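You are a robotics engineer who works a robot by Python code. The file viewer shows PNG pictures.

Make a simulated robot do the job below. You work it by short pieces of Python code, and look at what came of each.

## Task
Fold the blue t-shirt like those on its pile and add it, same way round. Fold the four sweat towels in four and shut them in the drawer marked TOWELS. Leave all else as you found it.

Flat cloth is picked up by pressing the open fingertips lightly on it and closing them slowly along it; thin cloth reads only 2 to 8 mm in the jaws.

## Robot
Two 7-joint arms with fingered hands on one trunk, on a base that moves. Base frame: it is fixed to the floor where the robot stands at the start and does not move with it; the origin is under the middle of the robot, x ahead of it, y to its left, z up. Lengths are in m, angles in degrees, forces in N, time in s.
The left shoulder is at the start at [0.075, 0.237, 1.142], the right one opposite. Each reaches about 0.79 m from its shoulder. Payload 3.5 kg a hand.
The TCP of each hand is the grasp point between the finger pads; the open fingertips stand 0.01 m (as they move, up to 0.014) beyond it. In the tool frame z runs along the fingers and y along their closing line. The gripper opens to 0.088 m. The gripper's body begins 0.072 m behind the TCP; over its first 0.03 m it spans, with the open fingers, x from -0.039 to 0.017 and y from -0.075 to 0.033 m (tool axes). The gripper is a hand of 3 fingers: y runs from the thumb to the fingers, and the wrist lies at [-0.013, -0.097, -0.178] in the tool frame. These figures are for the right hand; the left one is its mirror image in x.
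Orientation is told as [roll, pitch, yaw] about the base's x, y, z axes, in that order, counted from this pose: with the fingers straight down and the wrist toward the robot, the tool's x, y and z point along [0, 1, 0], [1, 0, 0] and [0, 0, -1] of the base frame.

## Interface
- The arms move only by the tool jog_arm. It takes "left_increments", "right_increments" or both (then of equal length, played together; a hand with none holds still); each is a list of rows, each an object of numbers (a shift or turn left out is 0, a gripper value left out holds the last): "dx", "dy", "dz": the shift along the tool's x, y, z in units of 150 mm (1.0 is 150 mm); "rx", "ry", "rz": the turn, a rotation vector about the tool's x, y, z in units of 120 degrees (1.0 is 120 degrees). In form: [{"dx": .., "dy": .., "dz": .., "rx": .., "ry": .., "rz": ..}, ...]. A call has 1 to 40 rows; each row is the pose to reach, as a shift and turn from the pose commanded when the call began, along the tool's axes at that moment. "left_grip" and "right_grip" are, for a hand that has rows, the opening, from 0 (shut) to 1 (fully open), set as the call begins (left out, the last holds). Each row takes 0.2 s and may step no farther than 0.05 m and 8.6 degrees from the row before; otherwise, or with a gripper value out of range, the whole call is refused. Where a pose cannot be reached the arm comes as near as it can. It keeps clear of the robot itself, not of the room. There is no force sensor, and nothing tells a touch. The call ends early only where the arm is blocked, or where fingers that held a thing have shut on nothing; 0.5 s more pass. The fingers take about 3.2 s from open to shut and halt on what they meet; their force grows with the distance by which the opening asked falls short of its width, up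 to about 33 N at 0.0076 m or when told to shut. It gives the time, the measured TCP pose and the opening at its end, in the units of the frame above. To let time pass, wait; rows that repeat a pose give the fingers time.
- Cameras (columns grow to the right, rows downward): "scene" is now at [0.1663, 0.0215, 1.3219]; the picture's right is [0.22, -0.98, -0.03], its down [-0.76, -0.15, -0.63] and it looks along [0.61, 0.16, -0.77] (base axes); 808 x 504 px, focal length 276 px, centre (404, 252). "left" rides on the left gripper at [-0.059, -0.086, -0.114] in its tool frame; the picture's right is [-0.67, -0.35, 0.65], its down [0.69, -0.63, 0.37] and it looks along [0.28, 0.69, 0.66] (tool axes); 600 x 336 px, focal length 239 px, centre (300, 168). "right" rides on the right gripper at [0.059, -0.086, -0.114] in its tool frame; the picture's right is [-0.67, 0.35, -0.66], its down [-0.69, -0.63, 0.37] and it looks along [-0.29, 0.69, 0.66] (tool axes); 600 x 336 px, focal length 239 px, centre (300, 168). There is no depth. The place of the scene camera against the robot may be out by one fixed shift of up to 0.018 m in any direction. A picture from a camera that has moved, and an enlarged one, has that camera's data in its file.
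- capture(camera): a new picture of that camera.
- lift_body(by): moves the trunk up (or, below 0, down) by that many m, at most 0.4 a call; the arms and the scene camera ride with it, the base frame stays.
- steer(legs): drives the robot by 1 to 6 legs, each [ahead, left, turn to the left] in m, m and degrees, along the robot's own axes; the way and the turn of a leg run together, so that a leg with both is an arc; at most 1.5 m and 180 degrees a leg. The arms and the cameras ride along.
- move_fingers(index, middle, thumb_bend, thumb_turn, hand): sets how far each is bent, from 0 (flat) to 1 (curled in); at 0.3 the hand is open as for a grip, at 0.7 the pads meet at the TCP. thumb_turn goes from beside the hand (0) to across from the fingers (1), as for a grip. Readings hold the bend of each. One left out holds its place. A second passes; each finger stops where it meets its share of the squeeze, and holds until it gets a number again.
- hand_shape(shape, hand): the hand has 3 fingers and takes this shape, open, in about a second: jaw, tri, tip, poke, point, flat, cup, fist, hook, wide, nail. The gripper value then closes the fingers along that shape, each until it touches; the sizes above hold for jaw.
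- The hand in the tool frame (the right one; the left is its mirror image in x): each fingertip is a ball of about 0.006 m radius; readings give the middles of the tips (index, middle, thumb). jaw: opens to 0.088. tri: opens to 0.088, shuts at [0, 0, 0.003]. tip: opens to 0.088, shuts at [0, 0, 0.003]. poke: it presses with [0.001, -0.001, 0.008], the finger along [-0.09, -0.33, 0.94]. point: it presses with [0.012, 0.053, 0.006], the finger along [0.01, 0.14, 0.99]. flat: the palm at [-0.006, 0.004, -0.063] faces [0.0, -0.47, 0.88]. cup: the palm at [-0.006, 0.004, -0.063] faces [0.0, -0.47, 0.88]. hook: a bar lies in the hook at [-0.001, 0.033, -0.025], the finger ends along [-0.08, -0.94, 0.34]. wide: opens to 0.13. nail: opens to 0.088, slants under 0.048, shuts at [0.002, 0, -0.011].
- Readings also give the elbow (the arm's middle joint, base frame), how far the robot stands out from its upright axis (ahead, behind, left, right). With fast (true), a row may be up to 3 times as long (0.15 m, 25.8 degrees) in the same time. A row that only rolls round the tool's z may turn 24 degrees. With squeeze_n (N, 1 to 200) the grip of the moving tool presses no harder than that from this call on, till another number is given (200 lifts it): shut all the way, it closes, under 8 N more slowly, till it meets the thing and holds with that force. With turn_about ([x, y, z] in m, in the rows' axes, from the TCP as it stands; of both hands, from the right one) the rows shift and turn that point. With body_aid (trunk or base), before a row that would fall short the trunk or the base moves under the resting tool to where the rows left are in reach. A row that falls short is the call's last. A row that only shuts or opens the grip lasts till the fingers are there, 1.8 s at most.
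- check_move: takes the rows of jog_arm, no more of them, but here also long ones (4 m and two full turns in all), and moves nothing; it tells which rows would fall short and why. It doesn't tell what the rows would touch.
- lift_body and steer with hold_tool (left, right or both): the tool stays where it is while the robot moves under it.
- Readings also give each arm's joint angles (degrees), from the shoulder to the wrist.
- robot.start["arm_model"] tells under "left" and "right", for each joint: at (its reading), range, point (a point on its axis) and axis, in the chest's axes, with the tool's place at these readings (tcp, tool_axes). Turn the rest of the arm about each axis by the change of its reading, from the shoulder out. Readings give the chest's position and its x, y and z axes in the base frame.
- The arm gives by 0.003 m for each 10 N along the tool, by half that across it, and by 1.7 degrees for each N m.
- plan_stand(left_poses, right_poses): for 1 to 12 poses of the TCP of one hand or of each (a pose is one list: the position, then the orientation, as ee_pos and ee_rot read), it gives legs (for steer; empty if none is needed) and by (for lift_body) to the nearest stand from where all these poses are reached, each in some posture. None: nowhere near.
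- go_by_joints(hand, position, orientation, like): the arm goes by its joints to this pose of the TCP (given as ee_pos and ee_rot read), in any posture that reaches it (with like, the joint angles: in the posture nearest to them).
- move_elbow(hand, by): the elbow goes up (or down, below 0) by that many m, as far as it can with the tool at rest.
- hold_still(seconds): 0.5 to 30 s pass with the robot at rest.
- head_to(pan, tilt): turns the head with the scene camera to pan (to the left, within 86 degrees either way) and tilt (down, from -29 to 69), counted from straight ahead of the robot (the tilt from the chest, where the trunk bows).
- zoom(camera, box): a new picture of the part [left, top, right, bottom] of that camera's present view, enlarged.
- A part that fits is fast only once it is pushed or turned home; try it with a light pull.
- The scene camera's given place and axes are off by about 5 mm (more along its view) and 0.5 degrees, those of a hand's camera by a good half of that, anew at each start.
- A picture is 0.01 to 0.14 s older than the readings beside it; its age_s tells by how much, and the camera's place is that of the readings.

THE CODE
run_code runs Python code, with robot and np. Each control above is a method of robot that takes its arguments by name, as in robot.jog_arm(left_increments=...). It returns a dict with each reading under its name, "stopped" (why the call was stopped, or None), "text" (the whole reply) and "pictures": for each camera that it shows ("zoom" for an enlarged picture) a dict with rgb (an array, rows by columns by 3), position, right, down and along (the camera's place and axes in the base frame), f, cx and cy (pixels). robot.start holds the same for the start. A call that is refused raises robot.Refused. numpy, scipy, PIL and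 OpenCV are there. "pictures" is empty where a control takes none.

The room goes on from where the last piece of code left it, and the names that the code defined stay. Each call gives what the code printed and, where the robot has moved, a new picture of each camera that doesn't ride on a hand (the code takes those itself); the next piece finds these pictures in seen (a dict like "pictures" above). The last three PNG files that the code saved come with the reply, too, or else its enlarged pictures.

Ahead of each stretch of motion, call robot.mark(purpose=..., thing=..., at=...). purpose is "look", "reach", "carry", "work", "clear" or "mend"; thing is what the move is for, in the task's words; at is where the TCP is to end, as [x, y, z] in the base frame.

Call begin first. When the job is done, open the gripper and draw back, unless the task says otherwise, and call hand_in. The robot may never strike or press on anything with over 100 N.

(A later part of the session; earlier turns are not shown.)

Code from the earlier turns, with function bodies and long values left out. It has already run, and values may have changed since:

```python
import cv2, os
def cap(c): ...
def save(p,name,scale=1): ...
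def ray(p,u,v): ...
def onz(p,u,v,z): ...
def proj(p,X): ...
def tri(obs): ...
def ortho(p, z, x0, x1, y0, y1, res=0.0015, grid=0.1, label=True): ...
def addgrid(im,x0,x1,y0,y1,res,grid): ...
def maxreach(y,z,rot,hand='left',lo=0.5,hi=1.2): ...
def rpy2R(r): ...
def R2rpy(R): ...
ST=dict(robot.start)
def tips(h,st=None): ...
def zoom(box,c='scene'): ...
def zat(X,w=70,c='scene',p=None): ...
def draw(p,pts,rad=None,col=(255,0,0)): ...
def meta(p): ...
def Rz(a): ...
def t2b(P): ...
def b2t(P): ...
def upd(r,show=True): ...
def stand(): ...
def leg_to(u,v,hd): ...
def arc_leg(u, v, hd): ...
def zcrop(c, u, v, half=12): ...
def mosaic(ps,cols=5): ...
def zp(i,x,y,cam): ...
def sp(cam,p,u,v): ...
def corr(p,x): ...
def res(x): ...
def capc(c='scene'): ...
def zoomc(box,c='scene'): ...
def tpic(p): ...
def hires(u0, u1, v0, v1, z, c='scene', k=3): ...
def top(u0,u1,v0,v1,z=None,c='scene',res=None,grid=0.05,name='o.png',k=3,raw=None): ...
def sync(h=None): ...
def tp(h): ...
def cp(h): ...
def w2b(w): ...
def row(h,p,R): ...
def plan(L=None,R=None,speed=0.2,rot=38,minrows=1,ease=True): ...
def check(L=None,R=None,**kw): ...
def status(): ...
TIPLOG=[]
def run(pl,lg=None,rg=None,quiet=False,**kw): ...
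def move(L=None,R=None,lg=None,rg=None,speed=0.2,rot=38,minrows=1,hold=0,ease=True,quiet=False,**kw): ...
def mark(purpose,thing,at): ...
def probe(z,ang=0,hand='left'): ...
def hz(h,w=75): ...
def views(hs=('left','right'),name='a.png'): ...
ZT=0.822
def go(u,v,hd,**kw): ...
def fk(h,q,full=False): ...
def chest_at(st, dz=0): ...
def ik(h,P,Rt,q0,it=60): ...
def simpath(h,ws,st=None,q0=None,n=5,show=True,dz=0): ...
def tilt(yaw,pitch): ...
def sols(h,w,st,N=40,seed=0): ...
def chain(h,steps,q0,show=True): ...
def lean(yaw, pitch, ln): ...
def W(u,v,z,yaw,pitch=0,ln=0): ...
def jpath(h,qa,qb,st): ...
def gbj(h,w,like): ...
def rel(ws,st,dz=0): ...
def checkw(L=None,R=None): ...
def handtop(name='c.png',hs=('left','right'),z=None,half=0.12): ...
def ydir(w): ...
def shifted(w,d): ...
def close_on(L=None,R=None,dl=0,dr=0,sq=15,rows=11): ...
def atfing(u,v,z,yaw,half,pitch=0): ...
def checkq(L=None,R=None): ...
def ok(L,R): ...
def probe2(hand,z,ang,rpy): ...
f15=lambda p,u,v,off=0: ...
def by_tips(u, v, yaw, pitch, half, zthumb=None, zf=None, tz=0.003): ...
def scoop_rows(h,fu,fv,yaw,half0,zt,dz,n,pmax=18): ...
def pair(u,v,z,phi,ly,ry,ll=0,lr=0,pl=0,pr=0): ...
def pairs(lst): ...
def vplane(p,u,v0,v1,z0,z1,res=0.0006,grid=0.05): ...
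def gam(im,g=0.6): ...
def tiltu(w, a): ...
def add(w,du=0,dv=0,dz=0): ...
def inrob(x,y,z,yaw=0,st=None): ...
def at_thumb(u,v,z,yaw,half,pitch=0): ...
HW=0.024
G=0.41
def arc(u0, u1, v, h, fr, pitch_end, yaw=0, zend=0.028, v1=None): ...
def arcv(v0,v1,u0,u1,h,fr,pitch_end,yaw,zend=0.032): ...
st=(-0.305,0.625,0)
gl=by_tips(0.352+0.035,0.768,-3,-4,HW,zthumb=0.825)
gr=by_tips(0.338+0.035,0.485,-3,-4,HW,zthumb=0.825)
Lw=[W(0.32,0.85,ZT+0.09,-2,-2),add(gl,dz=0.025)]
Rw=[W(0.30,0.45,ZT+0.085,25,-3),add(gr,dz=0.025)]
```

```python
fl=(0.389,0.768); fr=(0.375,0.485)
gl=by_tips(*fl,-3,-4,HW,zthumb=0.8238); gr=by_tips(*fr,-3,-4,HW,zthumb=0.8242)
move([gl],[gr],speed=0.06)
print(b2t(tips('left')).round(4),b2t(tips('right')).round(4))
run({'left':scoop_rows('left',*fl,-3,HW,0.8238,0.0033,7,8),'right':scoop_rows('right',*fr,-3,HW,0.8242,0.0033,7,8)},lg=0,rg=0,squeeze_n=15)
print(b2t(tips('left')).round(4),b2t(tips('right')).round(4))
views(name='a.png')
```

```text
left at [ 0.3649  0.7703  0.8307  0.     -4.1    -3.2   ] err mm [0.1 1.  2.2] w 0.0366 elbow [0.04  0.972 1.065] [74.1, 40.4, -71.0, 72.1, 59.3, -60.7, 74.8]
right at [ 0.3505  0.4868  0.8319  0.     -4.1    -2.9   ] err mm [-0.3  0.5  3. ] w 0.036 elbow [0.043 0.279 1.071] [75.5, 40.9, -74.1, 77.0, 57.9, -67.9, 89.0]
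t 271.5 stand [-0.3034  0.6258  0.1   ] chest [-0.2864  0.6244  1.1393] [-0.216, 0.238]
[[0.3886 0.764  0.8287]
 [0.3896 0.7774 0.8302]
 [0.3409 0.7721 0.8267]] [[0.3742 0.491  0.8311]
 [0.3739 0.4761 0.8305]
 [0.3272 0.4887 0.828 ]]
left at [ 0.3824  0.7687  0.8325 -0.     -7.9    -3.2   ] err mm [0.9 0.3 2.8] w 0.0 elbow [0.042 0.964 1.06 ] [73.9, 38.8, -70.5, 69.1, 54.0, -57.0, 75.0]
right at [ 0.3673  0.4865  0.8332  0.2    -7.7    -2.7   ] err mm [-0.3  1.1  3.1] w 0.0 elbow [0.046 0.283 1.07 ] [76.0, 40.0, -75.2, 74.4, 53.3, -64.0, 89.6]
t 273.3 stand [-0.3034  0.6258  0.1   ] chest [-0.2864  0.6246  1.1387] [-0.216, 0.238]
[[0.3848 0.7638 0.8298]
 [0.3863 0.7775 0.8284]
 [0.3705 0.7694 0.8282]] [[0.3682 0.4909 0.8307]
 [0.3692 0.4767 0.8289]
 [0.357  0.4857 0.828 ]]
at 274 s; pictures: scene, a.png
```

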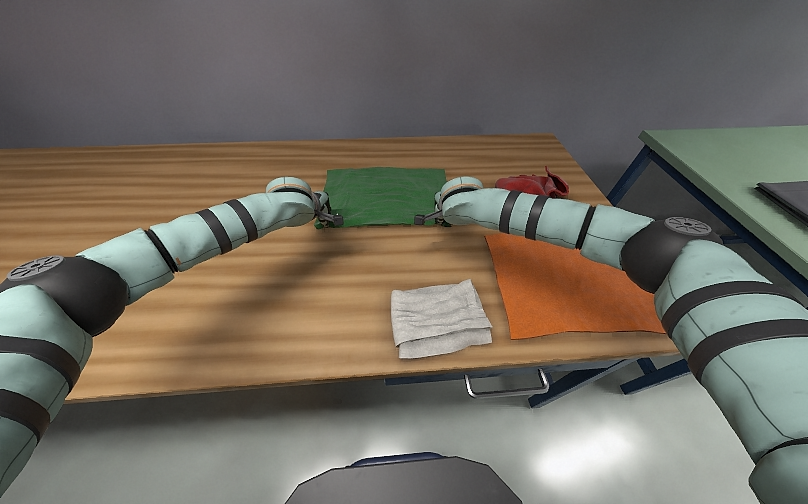

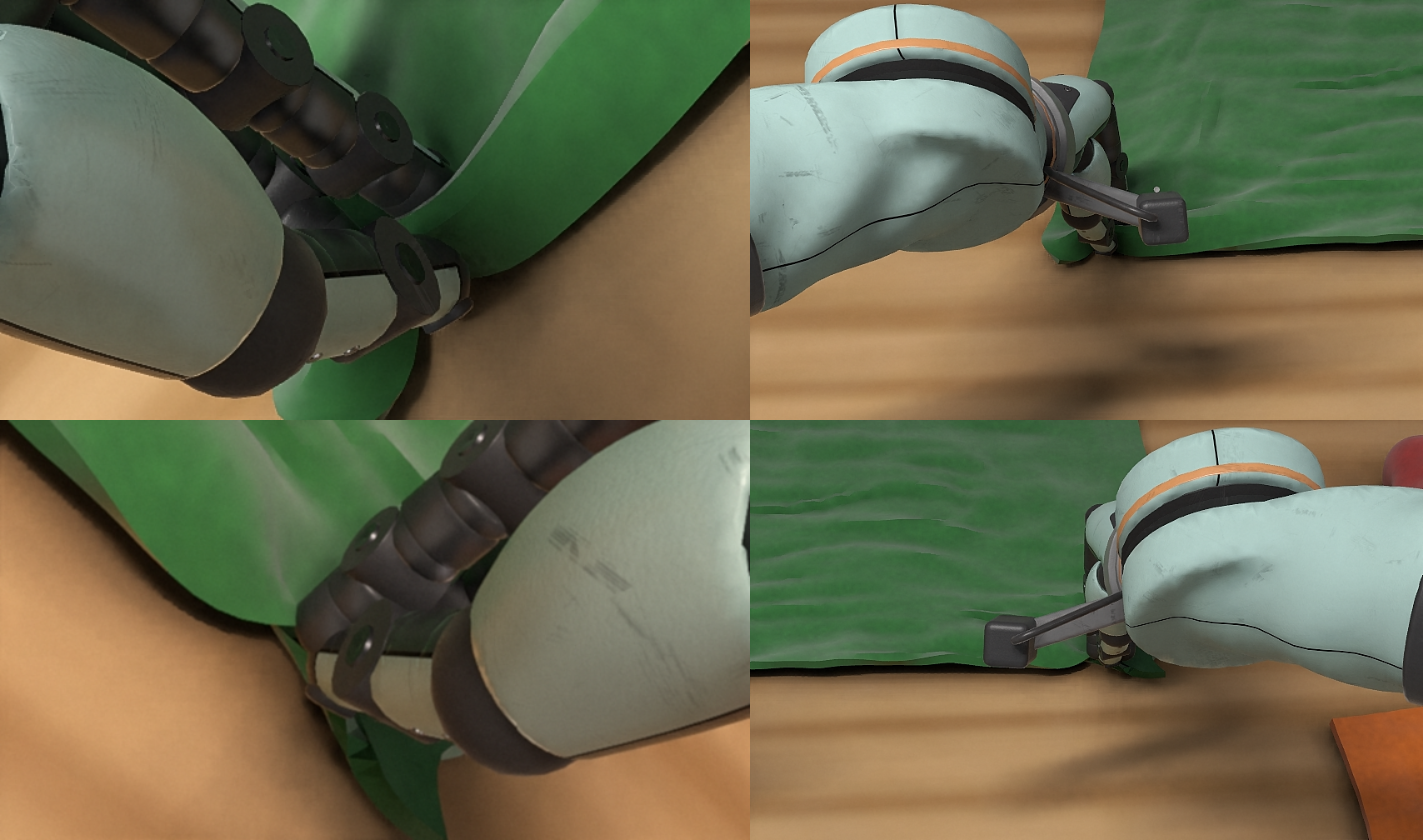

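```python
a=gam(hz('right',60)['rgb'],0.6) if True else None
b=gam(zat(np.array(ST['right_ee_pos']),30)['rgb'],0.7); c=gam(zat(np.array(ST['left_ee_pos']),30)['rgb'],0.7)
save(cv2.resize(a,(1200,672)),'a.png'); save(np.hstack([cv2.resize(c,(700,437)),cv2.resize(b,(700,437))]),'b.png')
save(np.hstack([cap('left')['rgb'],cap('right')['rgb']]),'c.png')
print(ST['left_bend'],ST['right_bend'],ST['left_fingertips'],ST['right_fingertips'])
for t in TIPLOG[-14:]: print(t)
```

```text
[0.7, 0.71, 0.68, 1.0] [0.71, 0.71, 0.7, 1.0] [[-0.0047, 0.0023, 0.003], [0.009, 0.0028, 0.0045], [0.0001, -0.0124, 0.0026]] [[0.0045, 0.0004, 0.0026], [-0.0097, 0.0018, 0.0045], [-0.0013, -0.0108, 0.0038]]
('left', 0.0363, [[-0.0049, 0.0238, 0.0037], [0.0085, 0.0242, 0.0022], [-0.0004, -0.0249, 0.0027]], [0.53, 0.54, 0.54, 1.0])
('right', 0.0412, [[0.0052, 0.0274, 0.0024], [-0.0089, 0.0268, 0.0036], [0.001, -0.0278, 0.0033]], [0.51, 0.51, 0.51, 1.0])
('right', 0.0412, [[0.0052, 0.0274, 0.0024], [-0.0089, 0.0268, 0.0036], [-0.0001, -0.0267, 0.0022]], [0.51, 0.51, 0.52, 1.0])
('right', 0.0015, [[0.0062, 0.0037, 0.0039], [-0.0094, 0.0029, 0.0053], [-0.0013, -0.0146, 0.0024]], [0.7, 0.7, 0.63, 1.0])
('right', 0.0, [[0.0058, 0.0035, 0.0044], [-0.0105, 0.0027, 0.004], [-0.0016, -0.0121, 0.0026]], [0.7, 0.7, 0.65, 1.0])
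('right', 0.0, [[0.0067, 0.0016, 0.0036], [-0.0105, 0.0027, 0.004], [-0.0023, -0.0126, 0.0017]], [0.7, 0.7, 0.65, 1.0])
('right', 0.0, [[0.0058, 0.003, 0.0039], [-0.011, 0.0035, 0.0042], [-0.0009, -0.0108, 0.002]], [0.7, 0.7, 0.66, 1.0])
('right', 0.0384, [[0.005, 0.0249, 0.0043], [-0.0086, 0.026, 0.0032], [-0.0002, -0.0268, 0.0024]], [0.52, 0.52, 0.53, 1.0])
('left', 0.0363, [[-0.0049, 0.0238, 0.0037], [0.0085, 0.0242, 0.0022], [-0.0004, -0.0249, 0.0027]], [0.53, 0.54, 0.54, 1.0])
('right', 0.0357, [[0.0054, 0.0233, 0.0025], [-0.0095, 0.0238, 0.0031], [-0.0002, -0.0242, 0.0016]], [0.54, 0.53, 0.54, 1.0])
('left', 0.0366, [[-0.0049, 0.0238, 0.0037], [0.0085, 0.0242, 0.0022], [0.0005, -0.0243, 0.0023]], [0.53, 0.54, 0.53, 1.0])
('right', 0.036, [[0.0054, 0.0233, 0.0025], [-0.0095, 0.0238, 0.0031], [0.0007, -0.0236, 0.0022]], [0.54, 0.53, 0.53, 1.0])
('left', 0.0, [[-0.0047, 0.0023, 0.003], [0.009, 0.0028, 0.0045], [0.0001, -0.0124, 0.0026]], [0.7, 0.71, 0.68, 1.0])
('right', 0.0, [[0.0045, 0.0004, 0.0026], [-0.0097, 0.0018, 0.0045], [-0.0013, -0.0108, 0.0038]], [0.71, 0.71, 0.7, 1.0])
at 274 s; pictures: a.png, b.png, c.png
```

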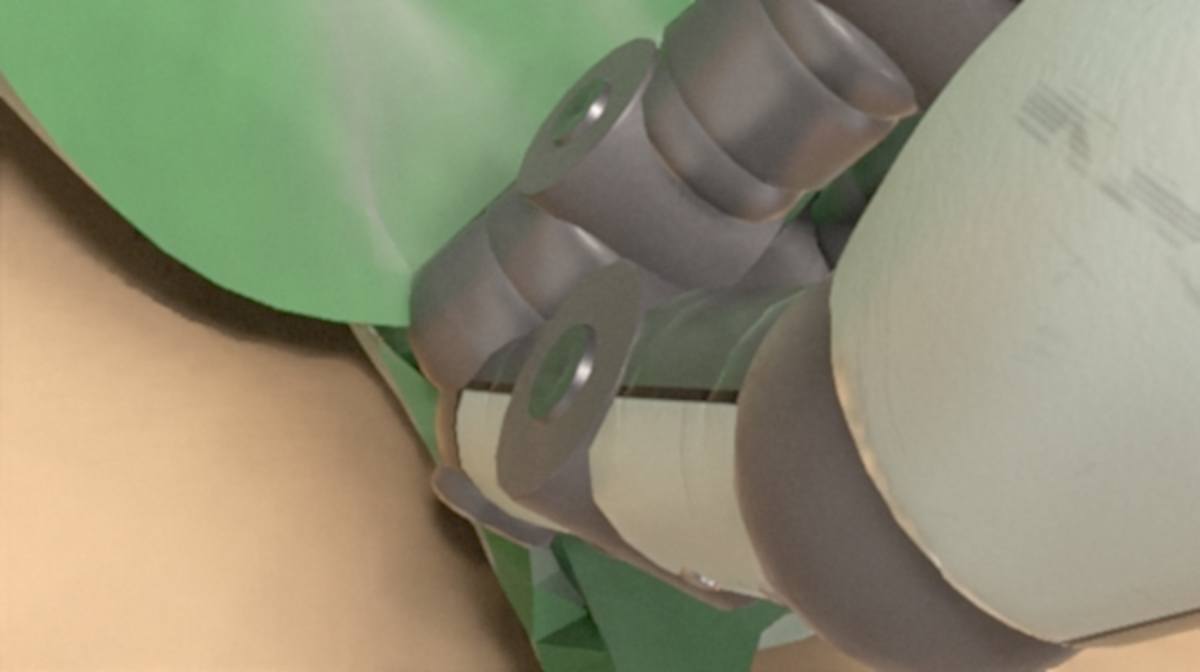

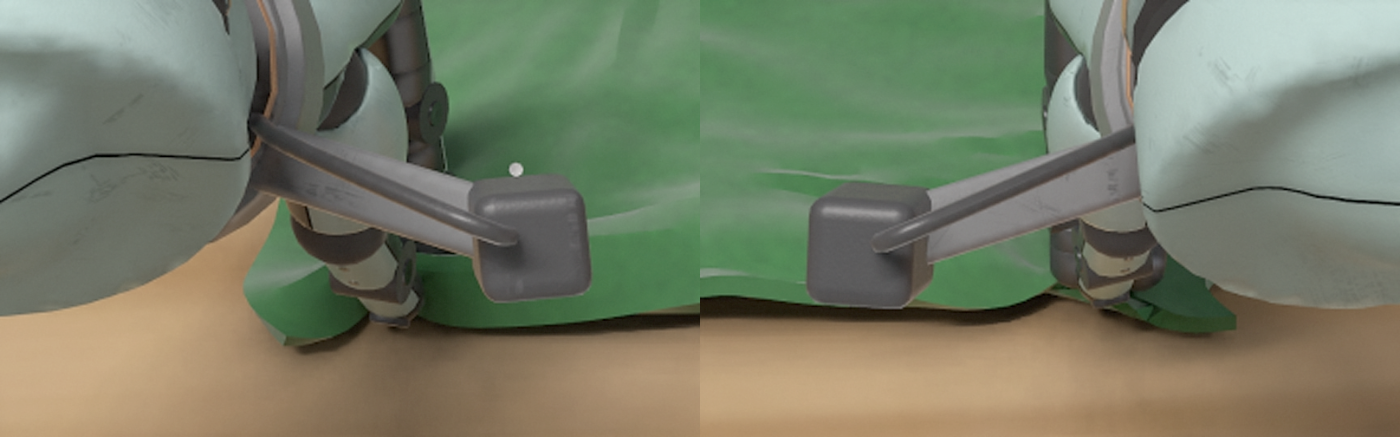

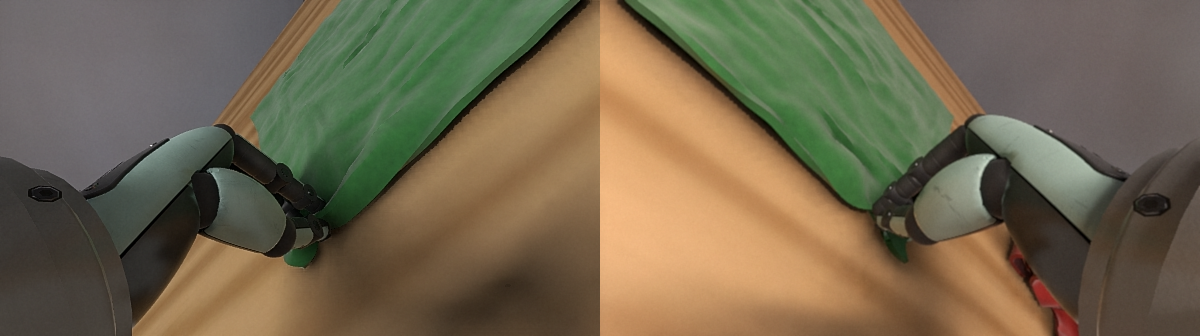

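```python
mark('work','green towel',add(cp('right'),dz=0.025))
move([W(0.378,0.768,ZT+0.032,-3,-6)],[W(0.364,0.485,ZT+0.032,-3,-6)],speed=0.08)
views(name='a.png')
```

```text
left at [ 0.3789  0.7689  0.8536  0.1    -6.     -3.1   ] err mm [ 0.9  0.9 -0.4] w 0.0 elbow [0.044 0.97  1.073] [75.8, 40.7, -69.6, 71.9, 59.4, -61.4, 74.2]
right at [ 0.3639  0.4854  0.8542  0.3    -5.9    -2.8   ] err mm [-0.1  0.4  0.2] w 0.0 elbow [0.046 0.277 1.083] [77.7, 41.9, -74.0, 77.1, 58.6, -67.6, 88.5]
t 275.1 stand [-0.3035  0.6258  0.1   ] chest [-0.2841  0.6242  1.1386] [-0.216, 0.238]
at 275 s; pictures: scene, a.png
```

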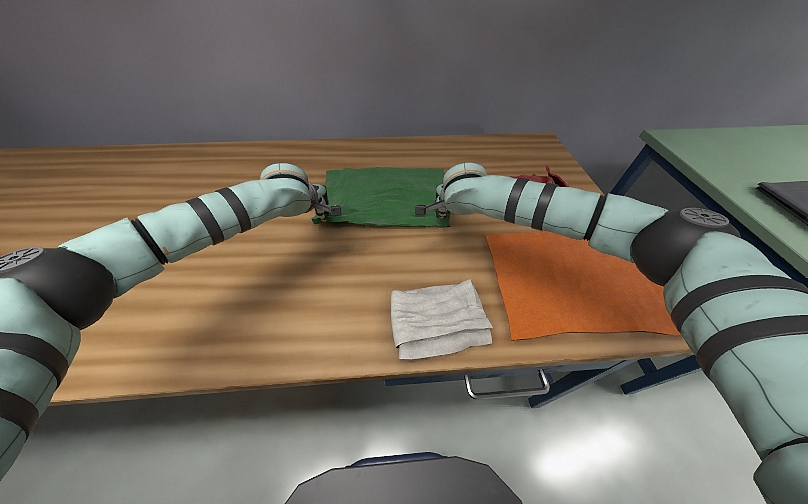

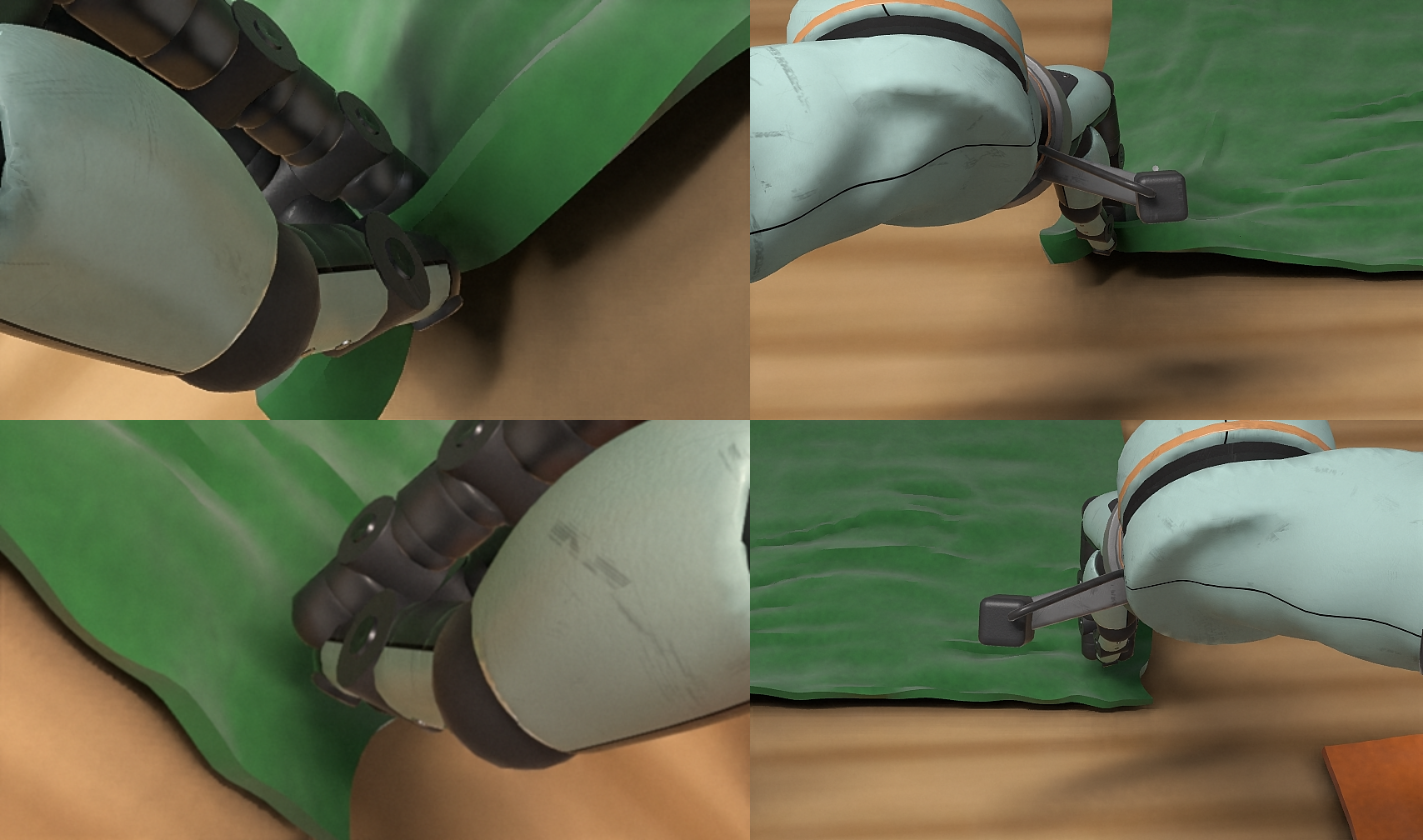

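```python
handtop('c.png',z=ZT+0.004,half=0.09)
top(0.25,0.7,0.35,0.9,name='a.png',z=ZT+0.004)
```

```text
at 275 s; pictures: c.png, a.png
```

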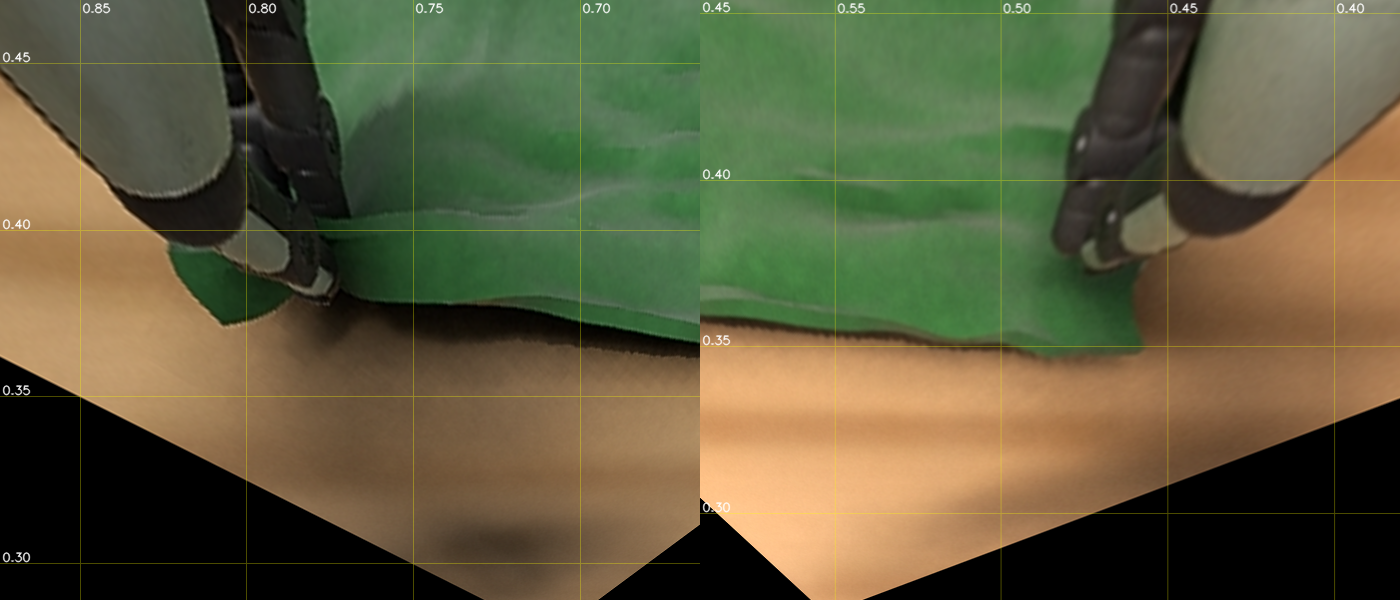

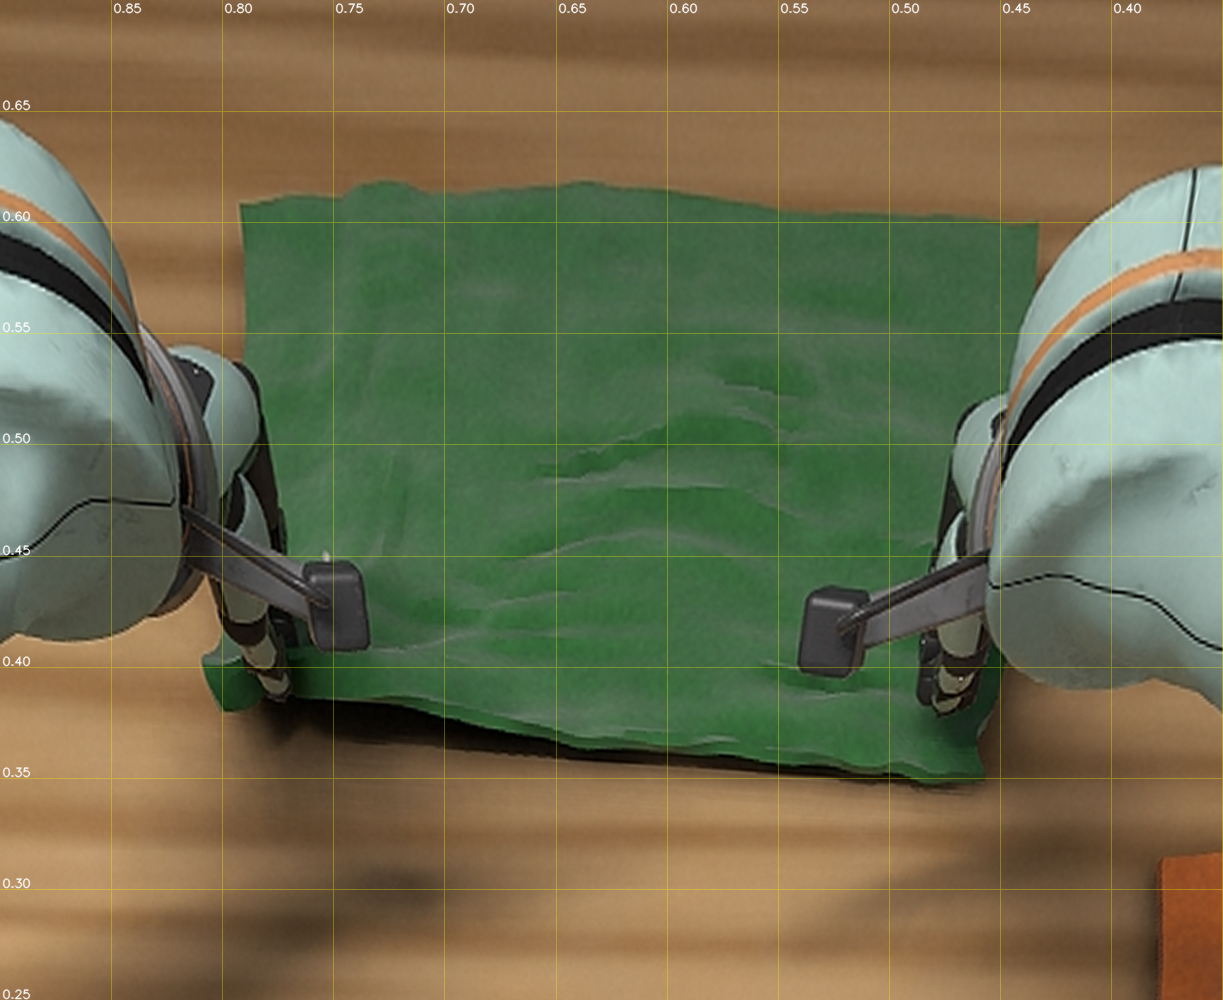

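```python
fr=(0.390,0.497); H2=0.027
gr=by_tips(*fr,-3,-2,H2,zthumb=0.8238)
mark('mend','green towel',gr)
move(None,[add(gr,dz=0.018),gr],rg=0.48,speed=0.03)
print(b2t(tips('right')).round(4))
im0=hz('right',90)['rgb']
close_on(None,gr,dr=0.018,rows=8)
print(b2t(tips('right')).round(4),ST['right_bend'])
save(np.hstack([cv2.resize(im0,(750,420)),cv2.resize(hz('right',90)['rgb'],(750,420))]),'a.png')
```

```text
left at [ 0.3781  0.7693  0.8537 -0.     -6.1    -3.1   ] err mm [ 0.1  1.3 -0.3] w 0.0 elbow [0.044 0.97  1.073] [75.7, 40.6, -69.6, 71.7, 59.4, -61.3, 74.1]
right at [ 0.3636  0.4987  0.8311 -0.1    -2.4    -3.2   ] err mm [0.6 0.3 3.4] w 0.0431 elbow [0.052 0.3   1.072] [77.5, 37.1, -74.3, 70.3, 61.5, -67.2, 85.4]
t 277.1 stand [-0.3034  0.6258  0.1   ] chest [-0.2855  0.6247  1.1388] [-0.216, 0.238]
[[0.3907 0.5021 0.8293]
 [0.389  0.4878 0.8289]
 [0.3354 0.4995 0.8282]]
left at [ 0.3779  0.7695  0.8539 -0.     -6.1    -3.1   ] err mm [-0.1  1.5 -0.1] w 0.0 elbow [0.044 0.97  1.073] [75.7, 40.6, -69.6, 71.6, 59.4, -61.2, 74.1]
right at [ 0.382   0.4977  0.8326 -0.1    -2.5    -3.2   ] err mm [1.1 0.3 4.9] w 0.0 elbow [0.056 0.314 1.072] [78.5, 34.4, -73.7, 63.3, 62.6, -64.2, 80.2]
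t 279.2 stand [-0.3034  0.6258  0.1   ] chest [-0.2861  0.625   1.1388] [-0.216, 0.238]
[[0.3895 0.5027 0.8286]
 [0.3892 0.4886 0.8287]
 [0.3681 0.4999 0.8284]] [0.66, 0.68, 0.68, 1.0]
at 280 s; pictures: scene, a.png
```

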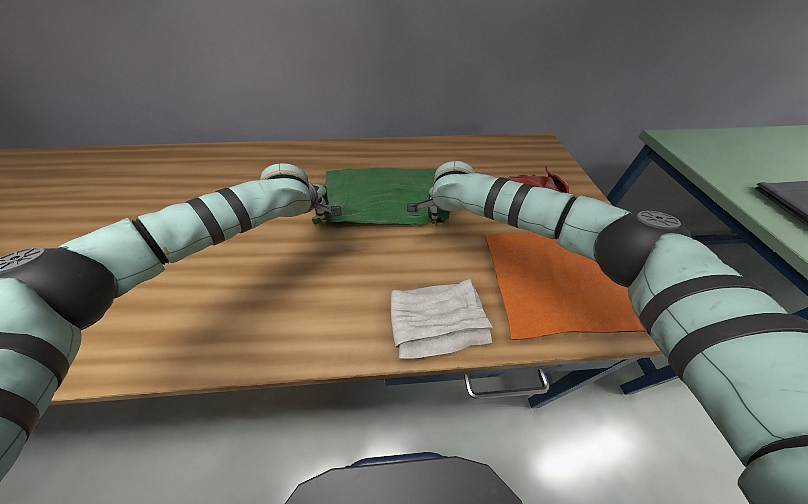

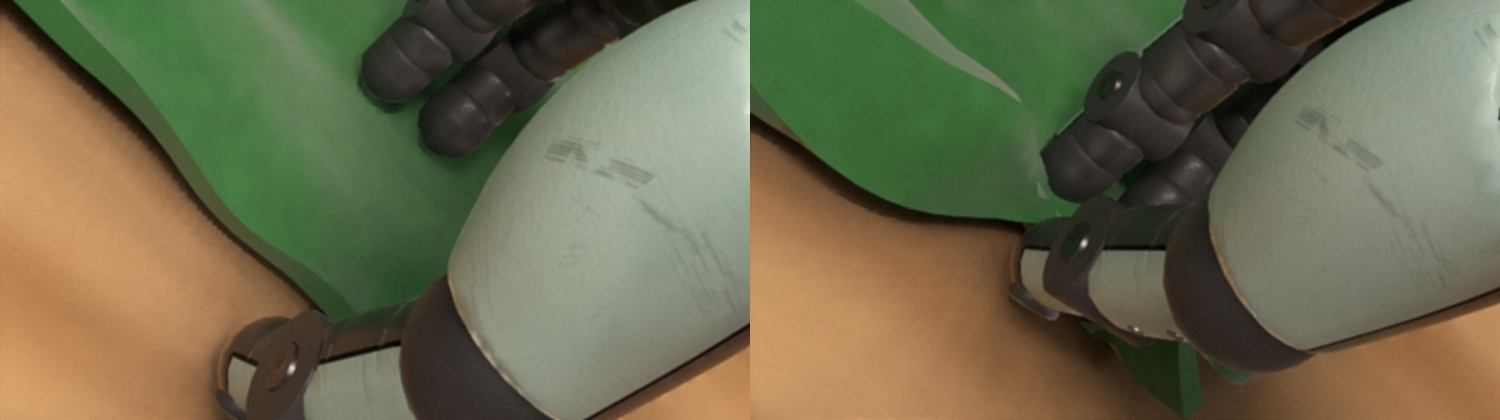

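```python
move(None,[W(0.379,0.498,ZT+0.012,-3,-3),W(0.372,0.497,ZT+0.032,-3,-5)],speed=0.04,rg=0)
print(ST['right_fingertips'],ST['right_bend'])
views(name='a.png')
```

```text
left at [ 0.3788  0.7692  0.8536  0.     -6.     -3.1   ] err mm [ 0.8  1.2 -0.4] w 0.0 elbow [0.043 0.971 1.073] [75.7, 40.7, -69.6, 71.9, 59.3, -61.4, 74.3]
right at [ 0.3722  0.4969  0.8536  0.1    -4.7    -2.8   ] err mm [ 0.2 -0.1 -0.4] w 0.0 elbow [0.053 0.295 1.085] [79.3, 38.9, -74.6, 72.3, 61.0, -67.1, 86.2]
t 281.1 stand [-0.3035  0.6258  0.1   ] chest [-0.2843  0.6244  1.1388] [-0.216, 0.238]
[[0.0086, 0.003, 0.0034], [-0.0088, 0.0048, 0.0037], [0.0019, -0.0101, 0.0026]] [0.7, 0.69, 0.7, 1.0]
at 281 s; pictures: scene, a.png
```

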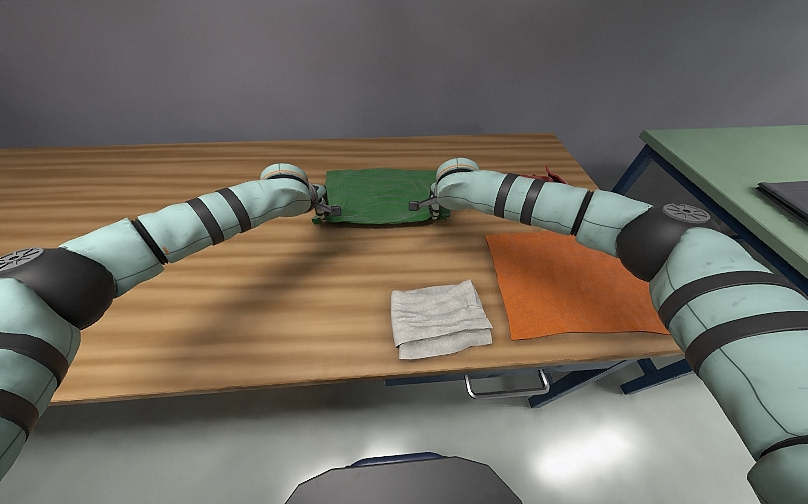

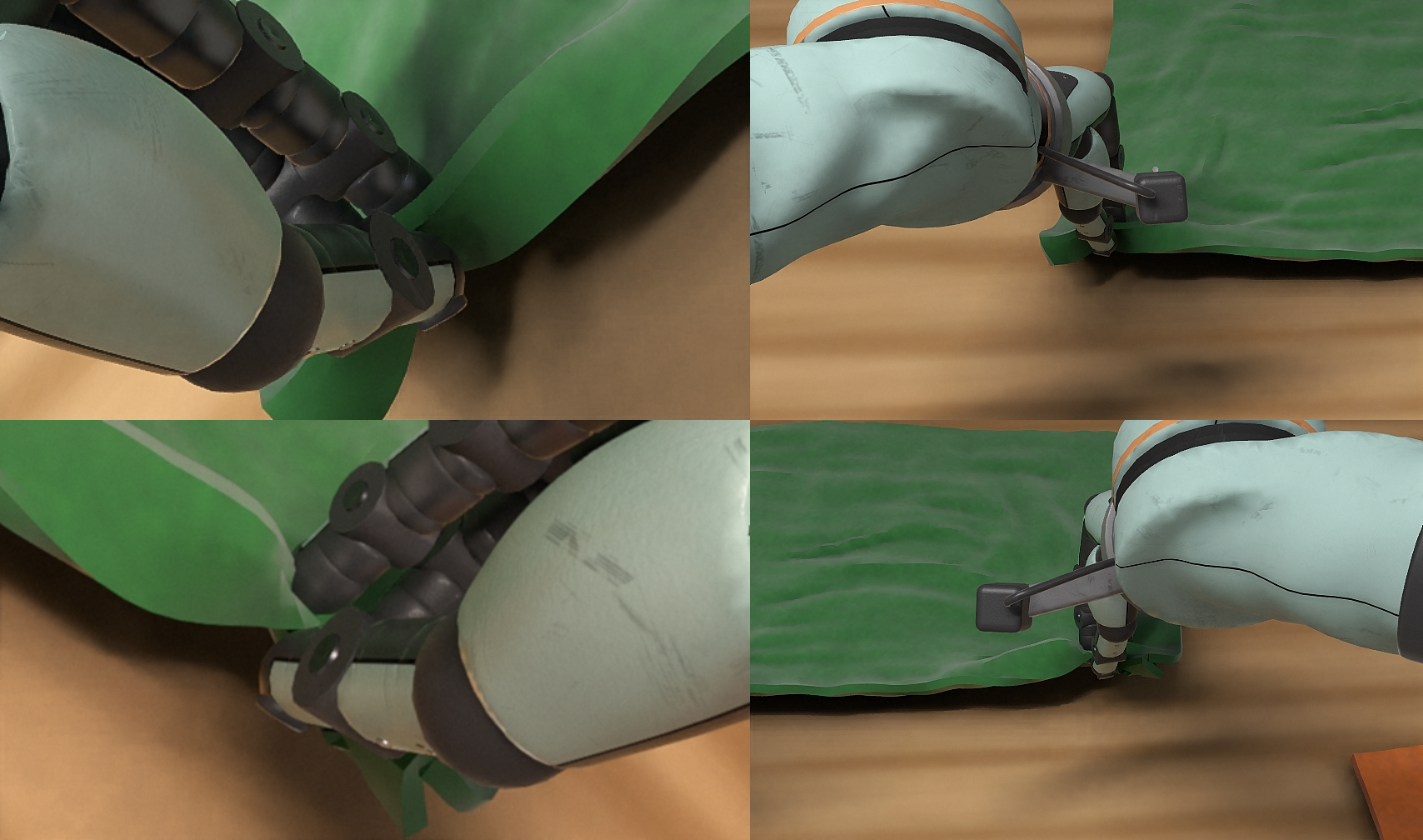

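```python
def both(ws,vl=0.767,vr=0.493,dul=0,dur=0):
    return [W(u+dul,vl,ZT+h,0,p) for u,h,p in ws],[W(u+dur,vr,ZT+h,0,p) for u,h,p in ws]
Lw,Rw=both([(0.30,0.05,-3),(0.22,0.072,0),(0.165,0.088,3)])
if check(Lw,Rw,speed=0.13):
    mark('work','green towel',Rw[-1])
    move(Lw,Rw,speed=0.13)
top(0.05,0.55,0.35,0.9,name='a.png',z=ZT+0.004)
views(name='b.png')
```

```text
10 rows: every row is in reach
left at [ 0.1652  0.768   0.909   0.      2.9    -0.2   ] err mm [ 0.2  1.  -1. ] w 0.0 elbow [0.    1.057 1.124] [76.6, 61.7, -71.2, 126.3, 77.1, -96.5, 114.5]
right at [ 0.1656  0.4927  0.9098  0.2     3.     -0.    ] err mm [ 0.6 -0.3 -0.2] w 0.0 elbow [0.01  0.202 1.135] [80.5, 60.5, -75.0, 125.9, 77.4, -95.5, 117.2]
t 283.8 stand [-0.3034  0.6258  0.1   ] chest [-0.285   0.6244  1.1384] [-0.216, 0.238]
at 284 s; pictures: scene, a.png, b.png
```

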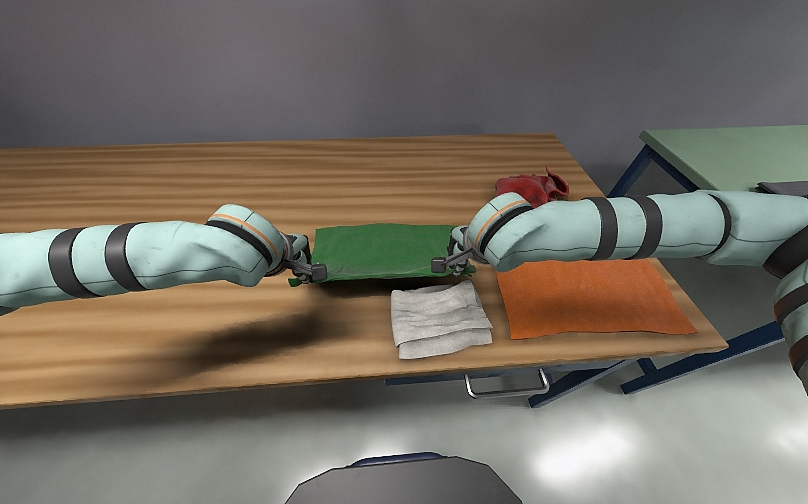

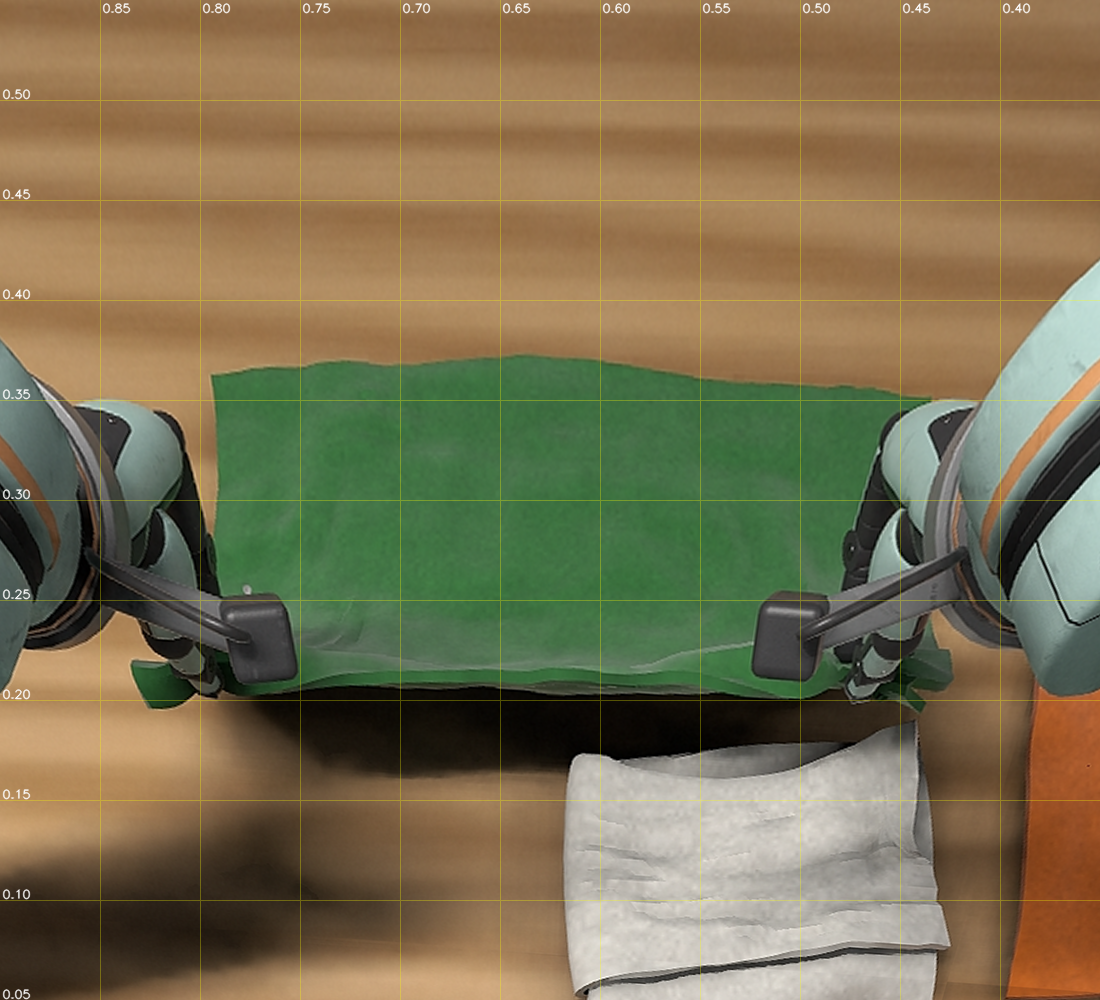

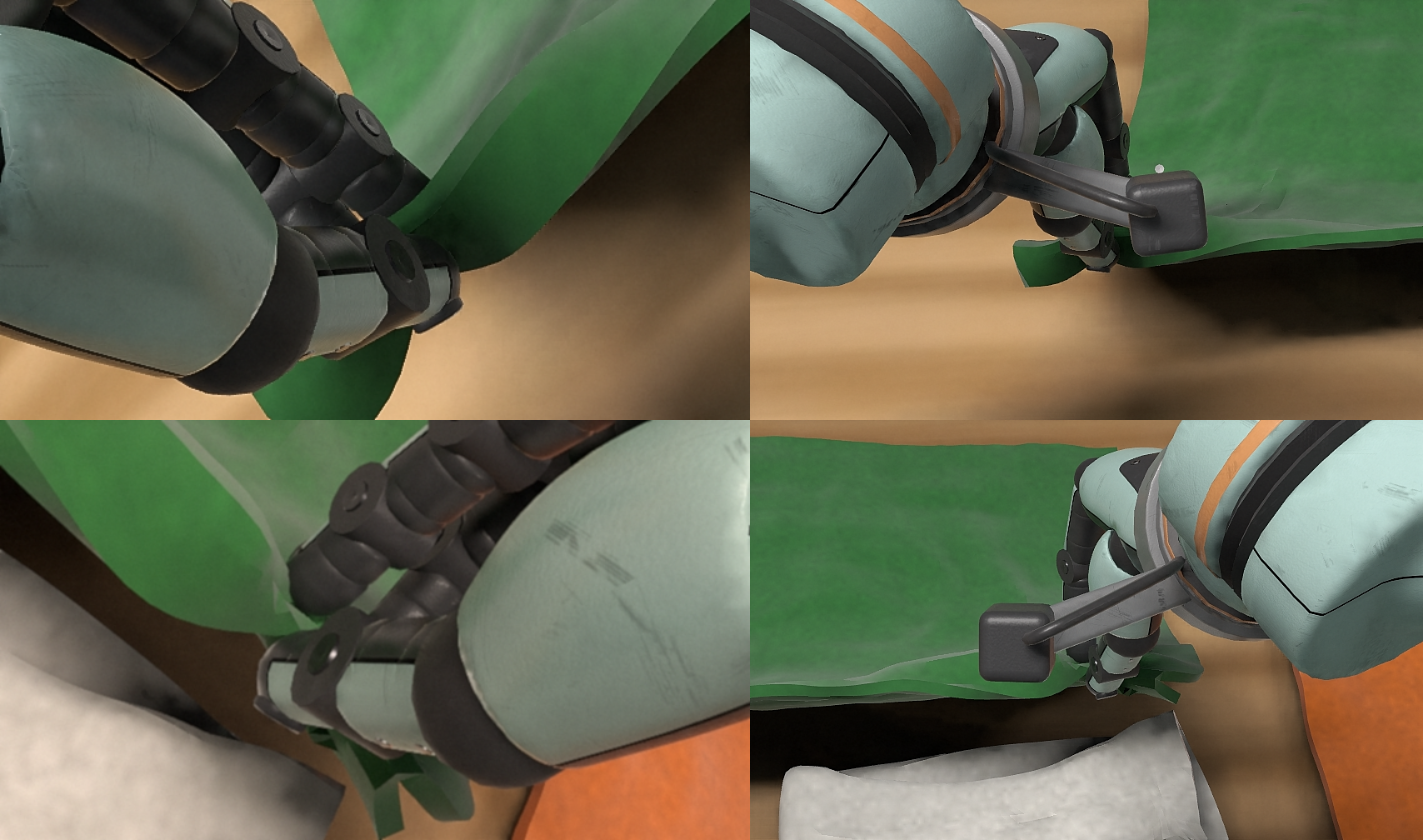

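```python
Lw,Rw=both([(0.215,0.092,12),(0.275,0.07,22),(0.322,0.026,28)],vl=0.763,vr=0.488)
for i,d in enumerate((0.004,0.008,0.012)): Rw[i][0]-=d
if check(Lw,Rw,speed=0.11):
    move(Lw,Rw,speed=0.11)
top(0.1,0.45,0.38,0.85,name='a.png',z=ZT+0.006)
views(name='b.png')
```

```text
10 rows: every row is in reach
left at [ 0.3232  0.7637  0.8479 -0.     27.8     0.1   ] err mm [ 1.2  0.7 -0.1] w 0.0 elbow [0.065 0.911 1.089] [82.6, 30.7, -67.4, 49.1, 101.8, -90.9, 61.9]
right at [ 0.3104  0.488   0.8479 -0.2    28.1    -0.2   ] err mm [ 0.4  0.  -0.1] w 0.0 elbow [0.063 0.324 1.095] [82.9, 34.0, -71.1, 55.7, 103.7, -90.1, 65.9]
t 286.8 stand [-0.3035  0.6258  0.1   ] chest [-0.2841  0.6245  1.1385] [-0.216, 0.238]
at 287 s; pictures: scene, a.png, b.png
```

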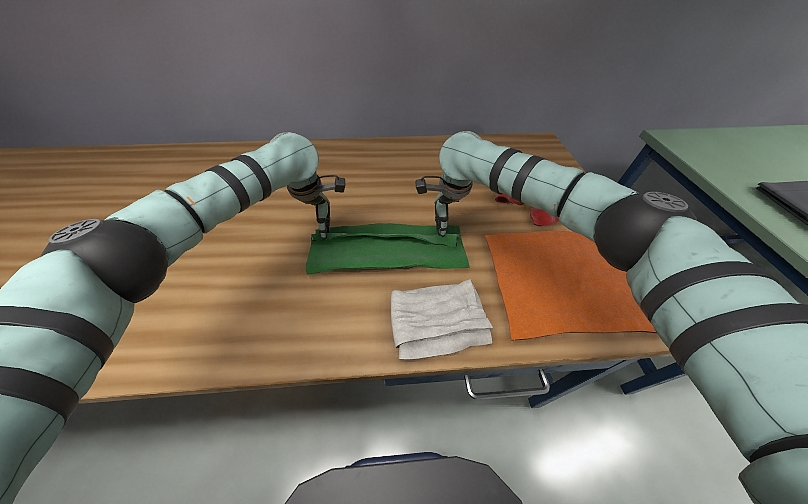

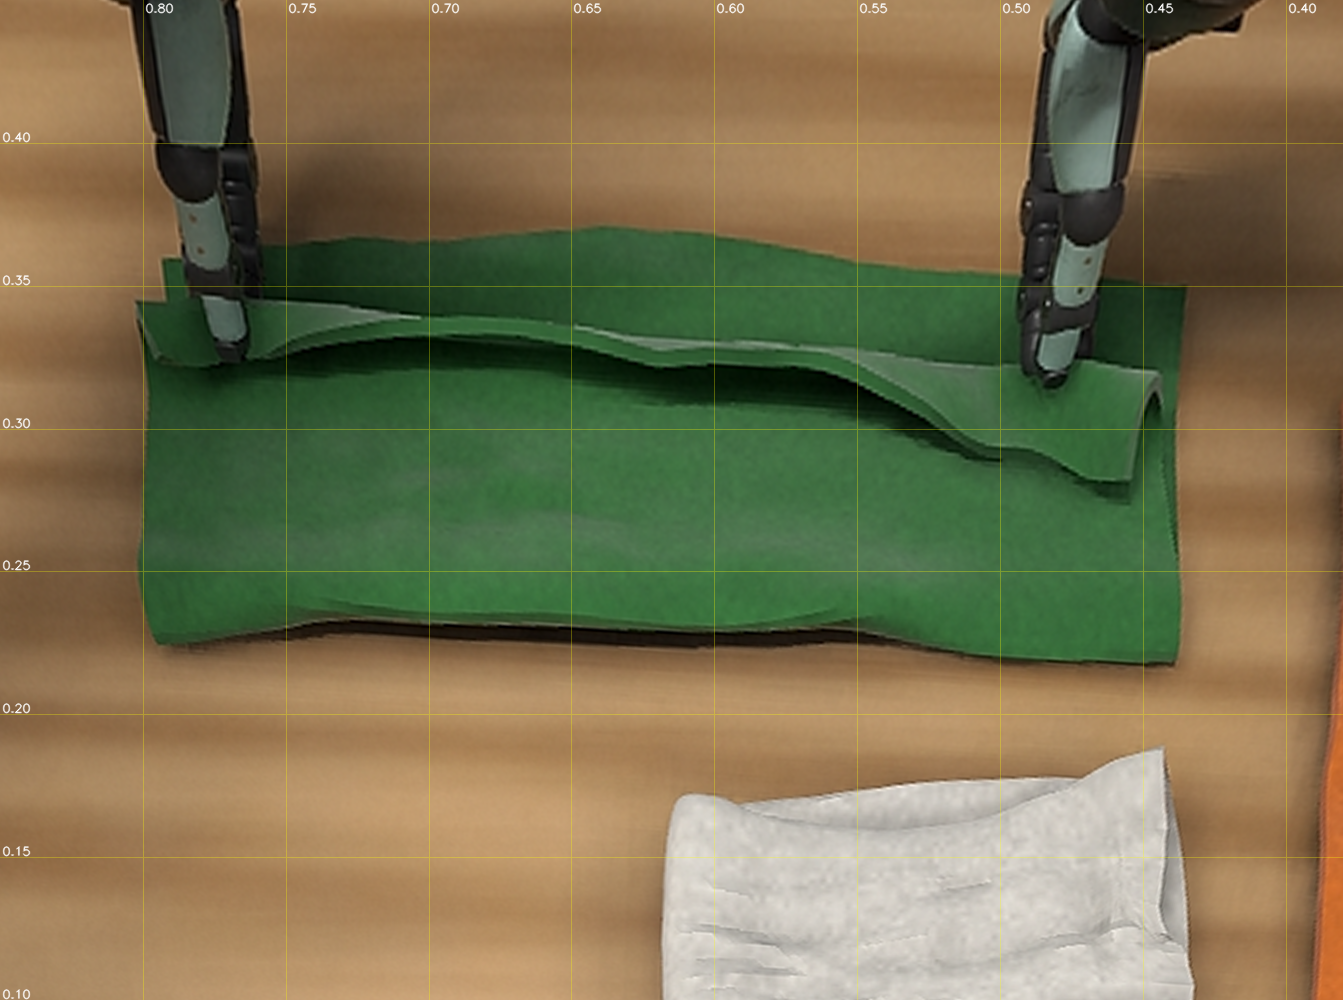

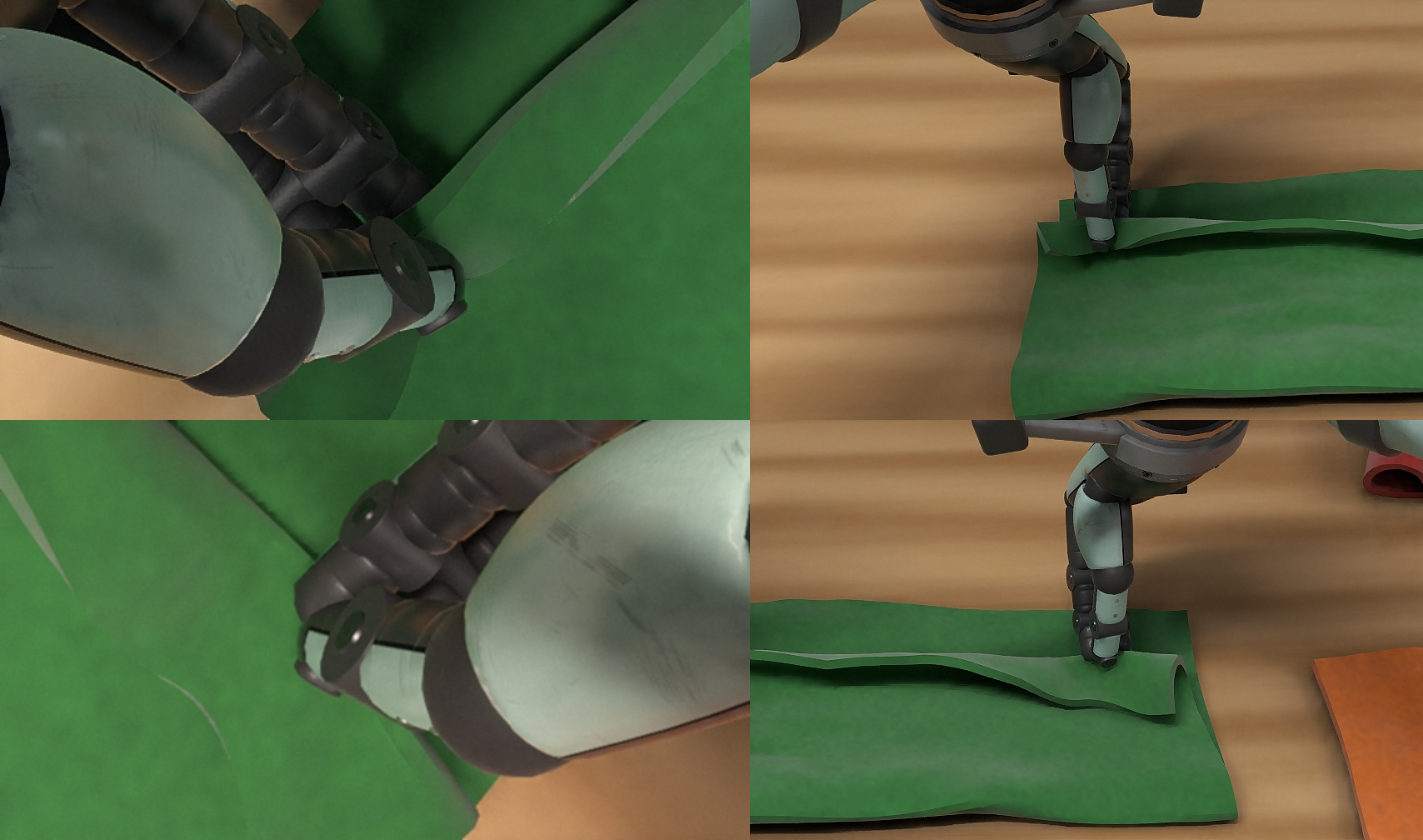

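```python
Rw=[W(0.305,0.486,ZT+0.042,0,22),W(0.268,0.478,ZT+0.040,0,12)]
mark('mend','green towel',Rw[-1])
move(None,Rw,rg=0.1,speed=0.08)
top(0.1,0.45,0.38,0.85,name='a.png',z=ZT+0.008)
views(['right'],name='b.png')
```

```text
left at [ 0.3236  0.7638  0.8476 -0.     27.8     0.2   ] err mm [ 1.6  0.8 -0.4] w 0.0 elbow [0.065 0.911 1.089] [82.6, 30.7, -67.4, 49.0, 101.7, -90.8, 61.8]
right at [ 0.2683  0.478   0.8617  0.1    12.3    -0.2   ] err mm [ 0.3  0.  -0.3] w 0.0096 elbow [0.033 0.241 1.105] [78.6, 50.3, -73.3, 92.1, 83.7, -82.1, 87.6]
t 288.2 stand [-0.3034  0.6258  0.1   ] chest [-0.2841  0.6242  1.1384] [-0.216, 0.238]
at 288 s; pictures: scene, a.png, b.png
```

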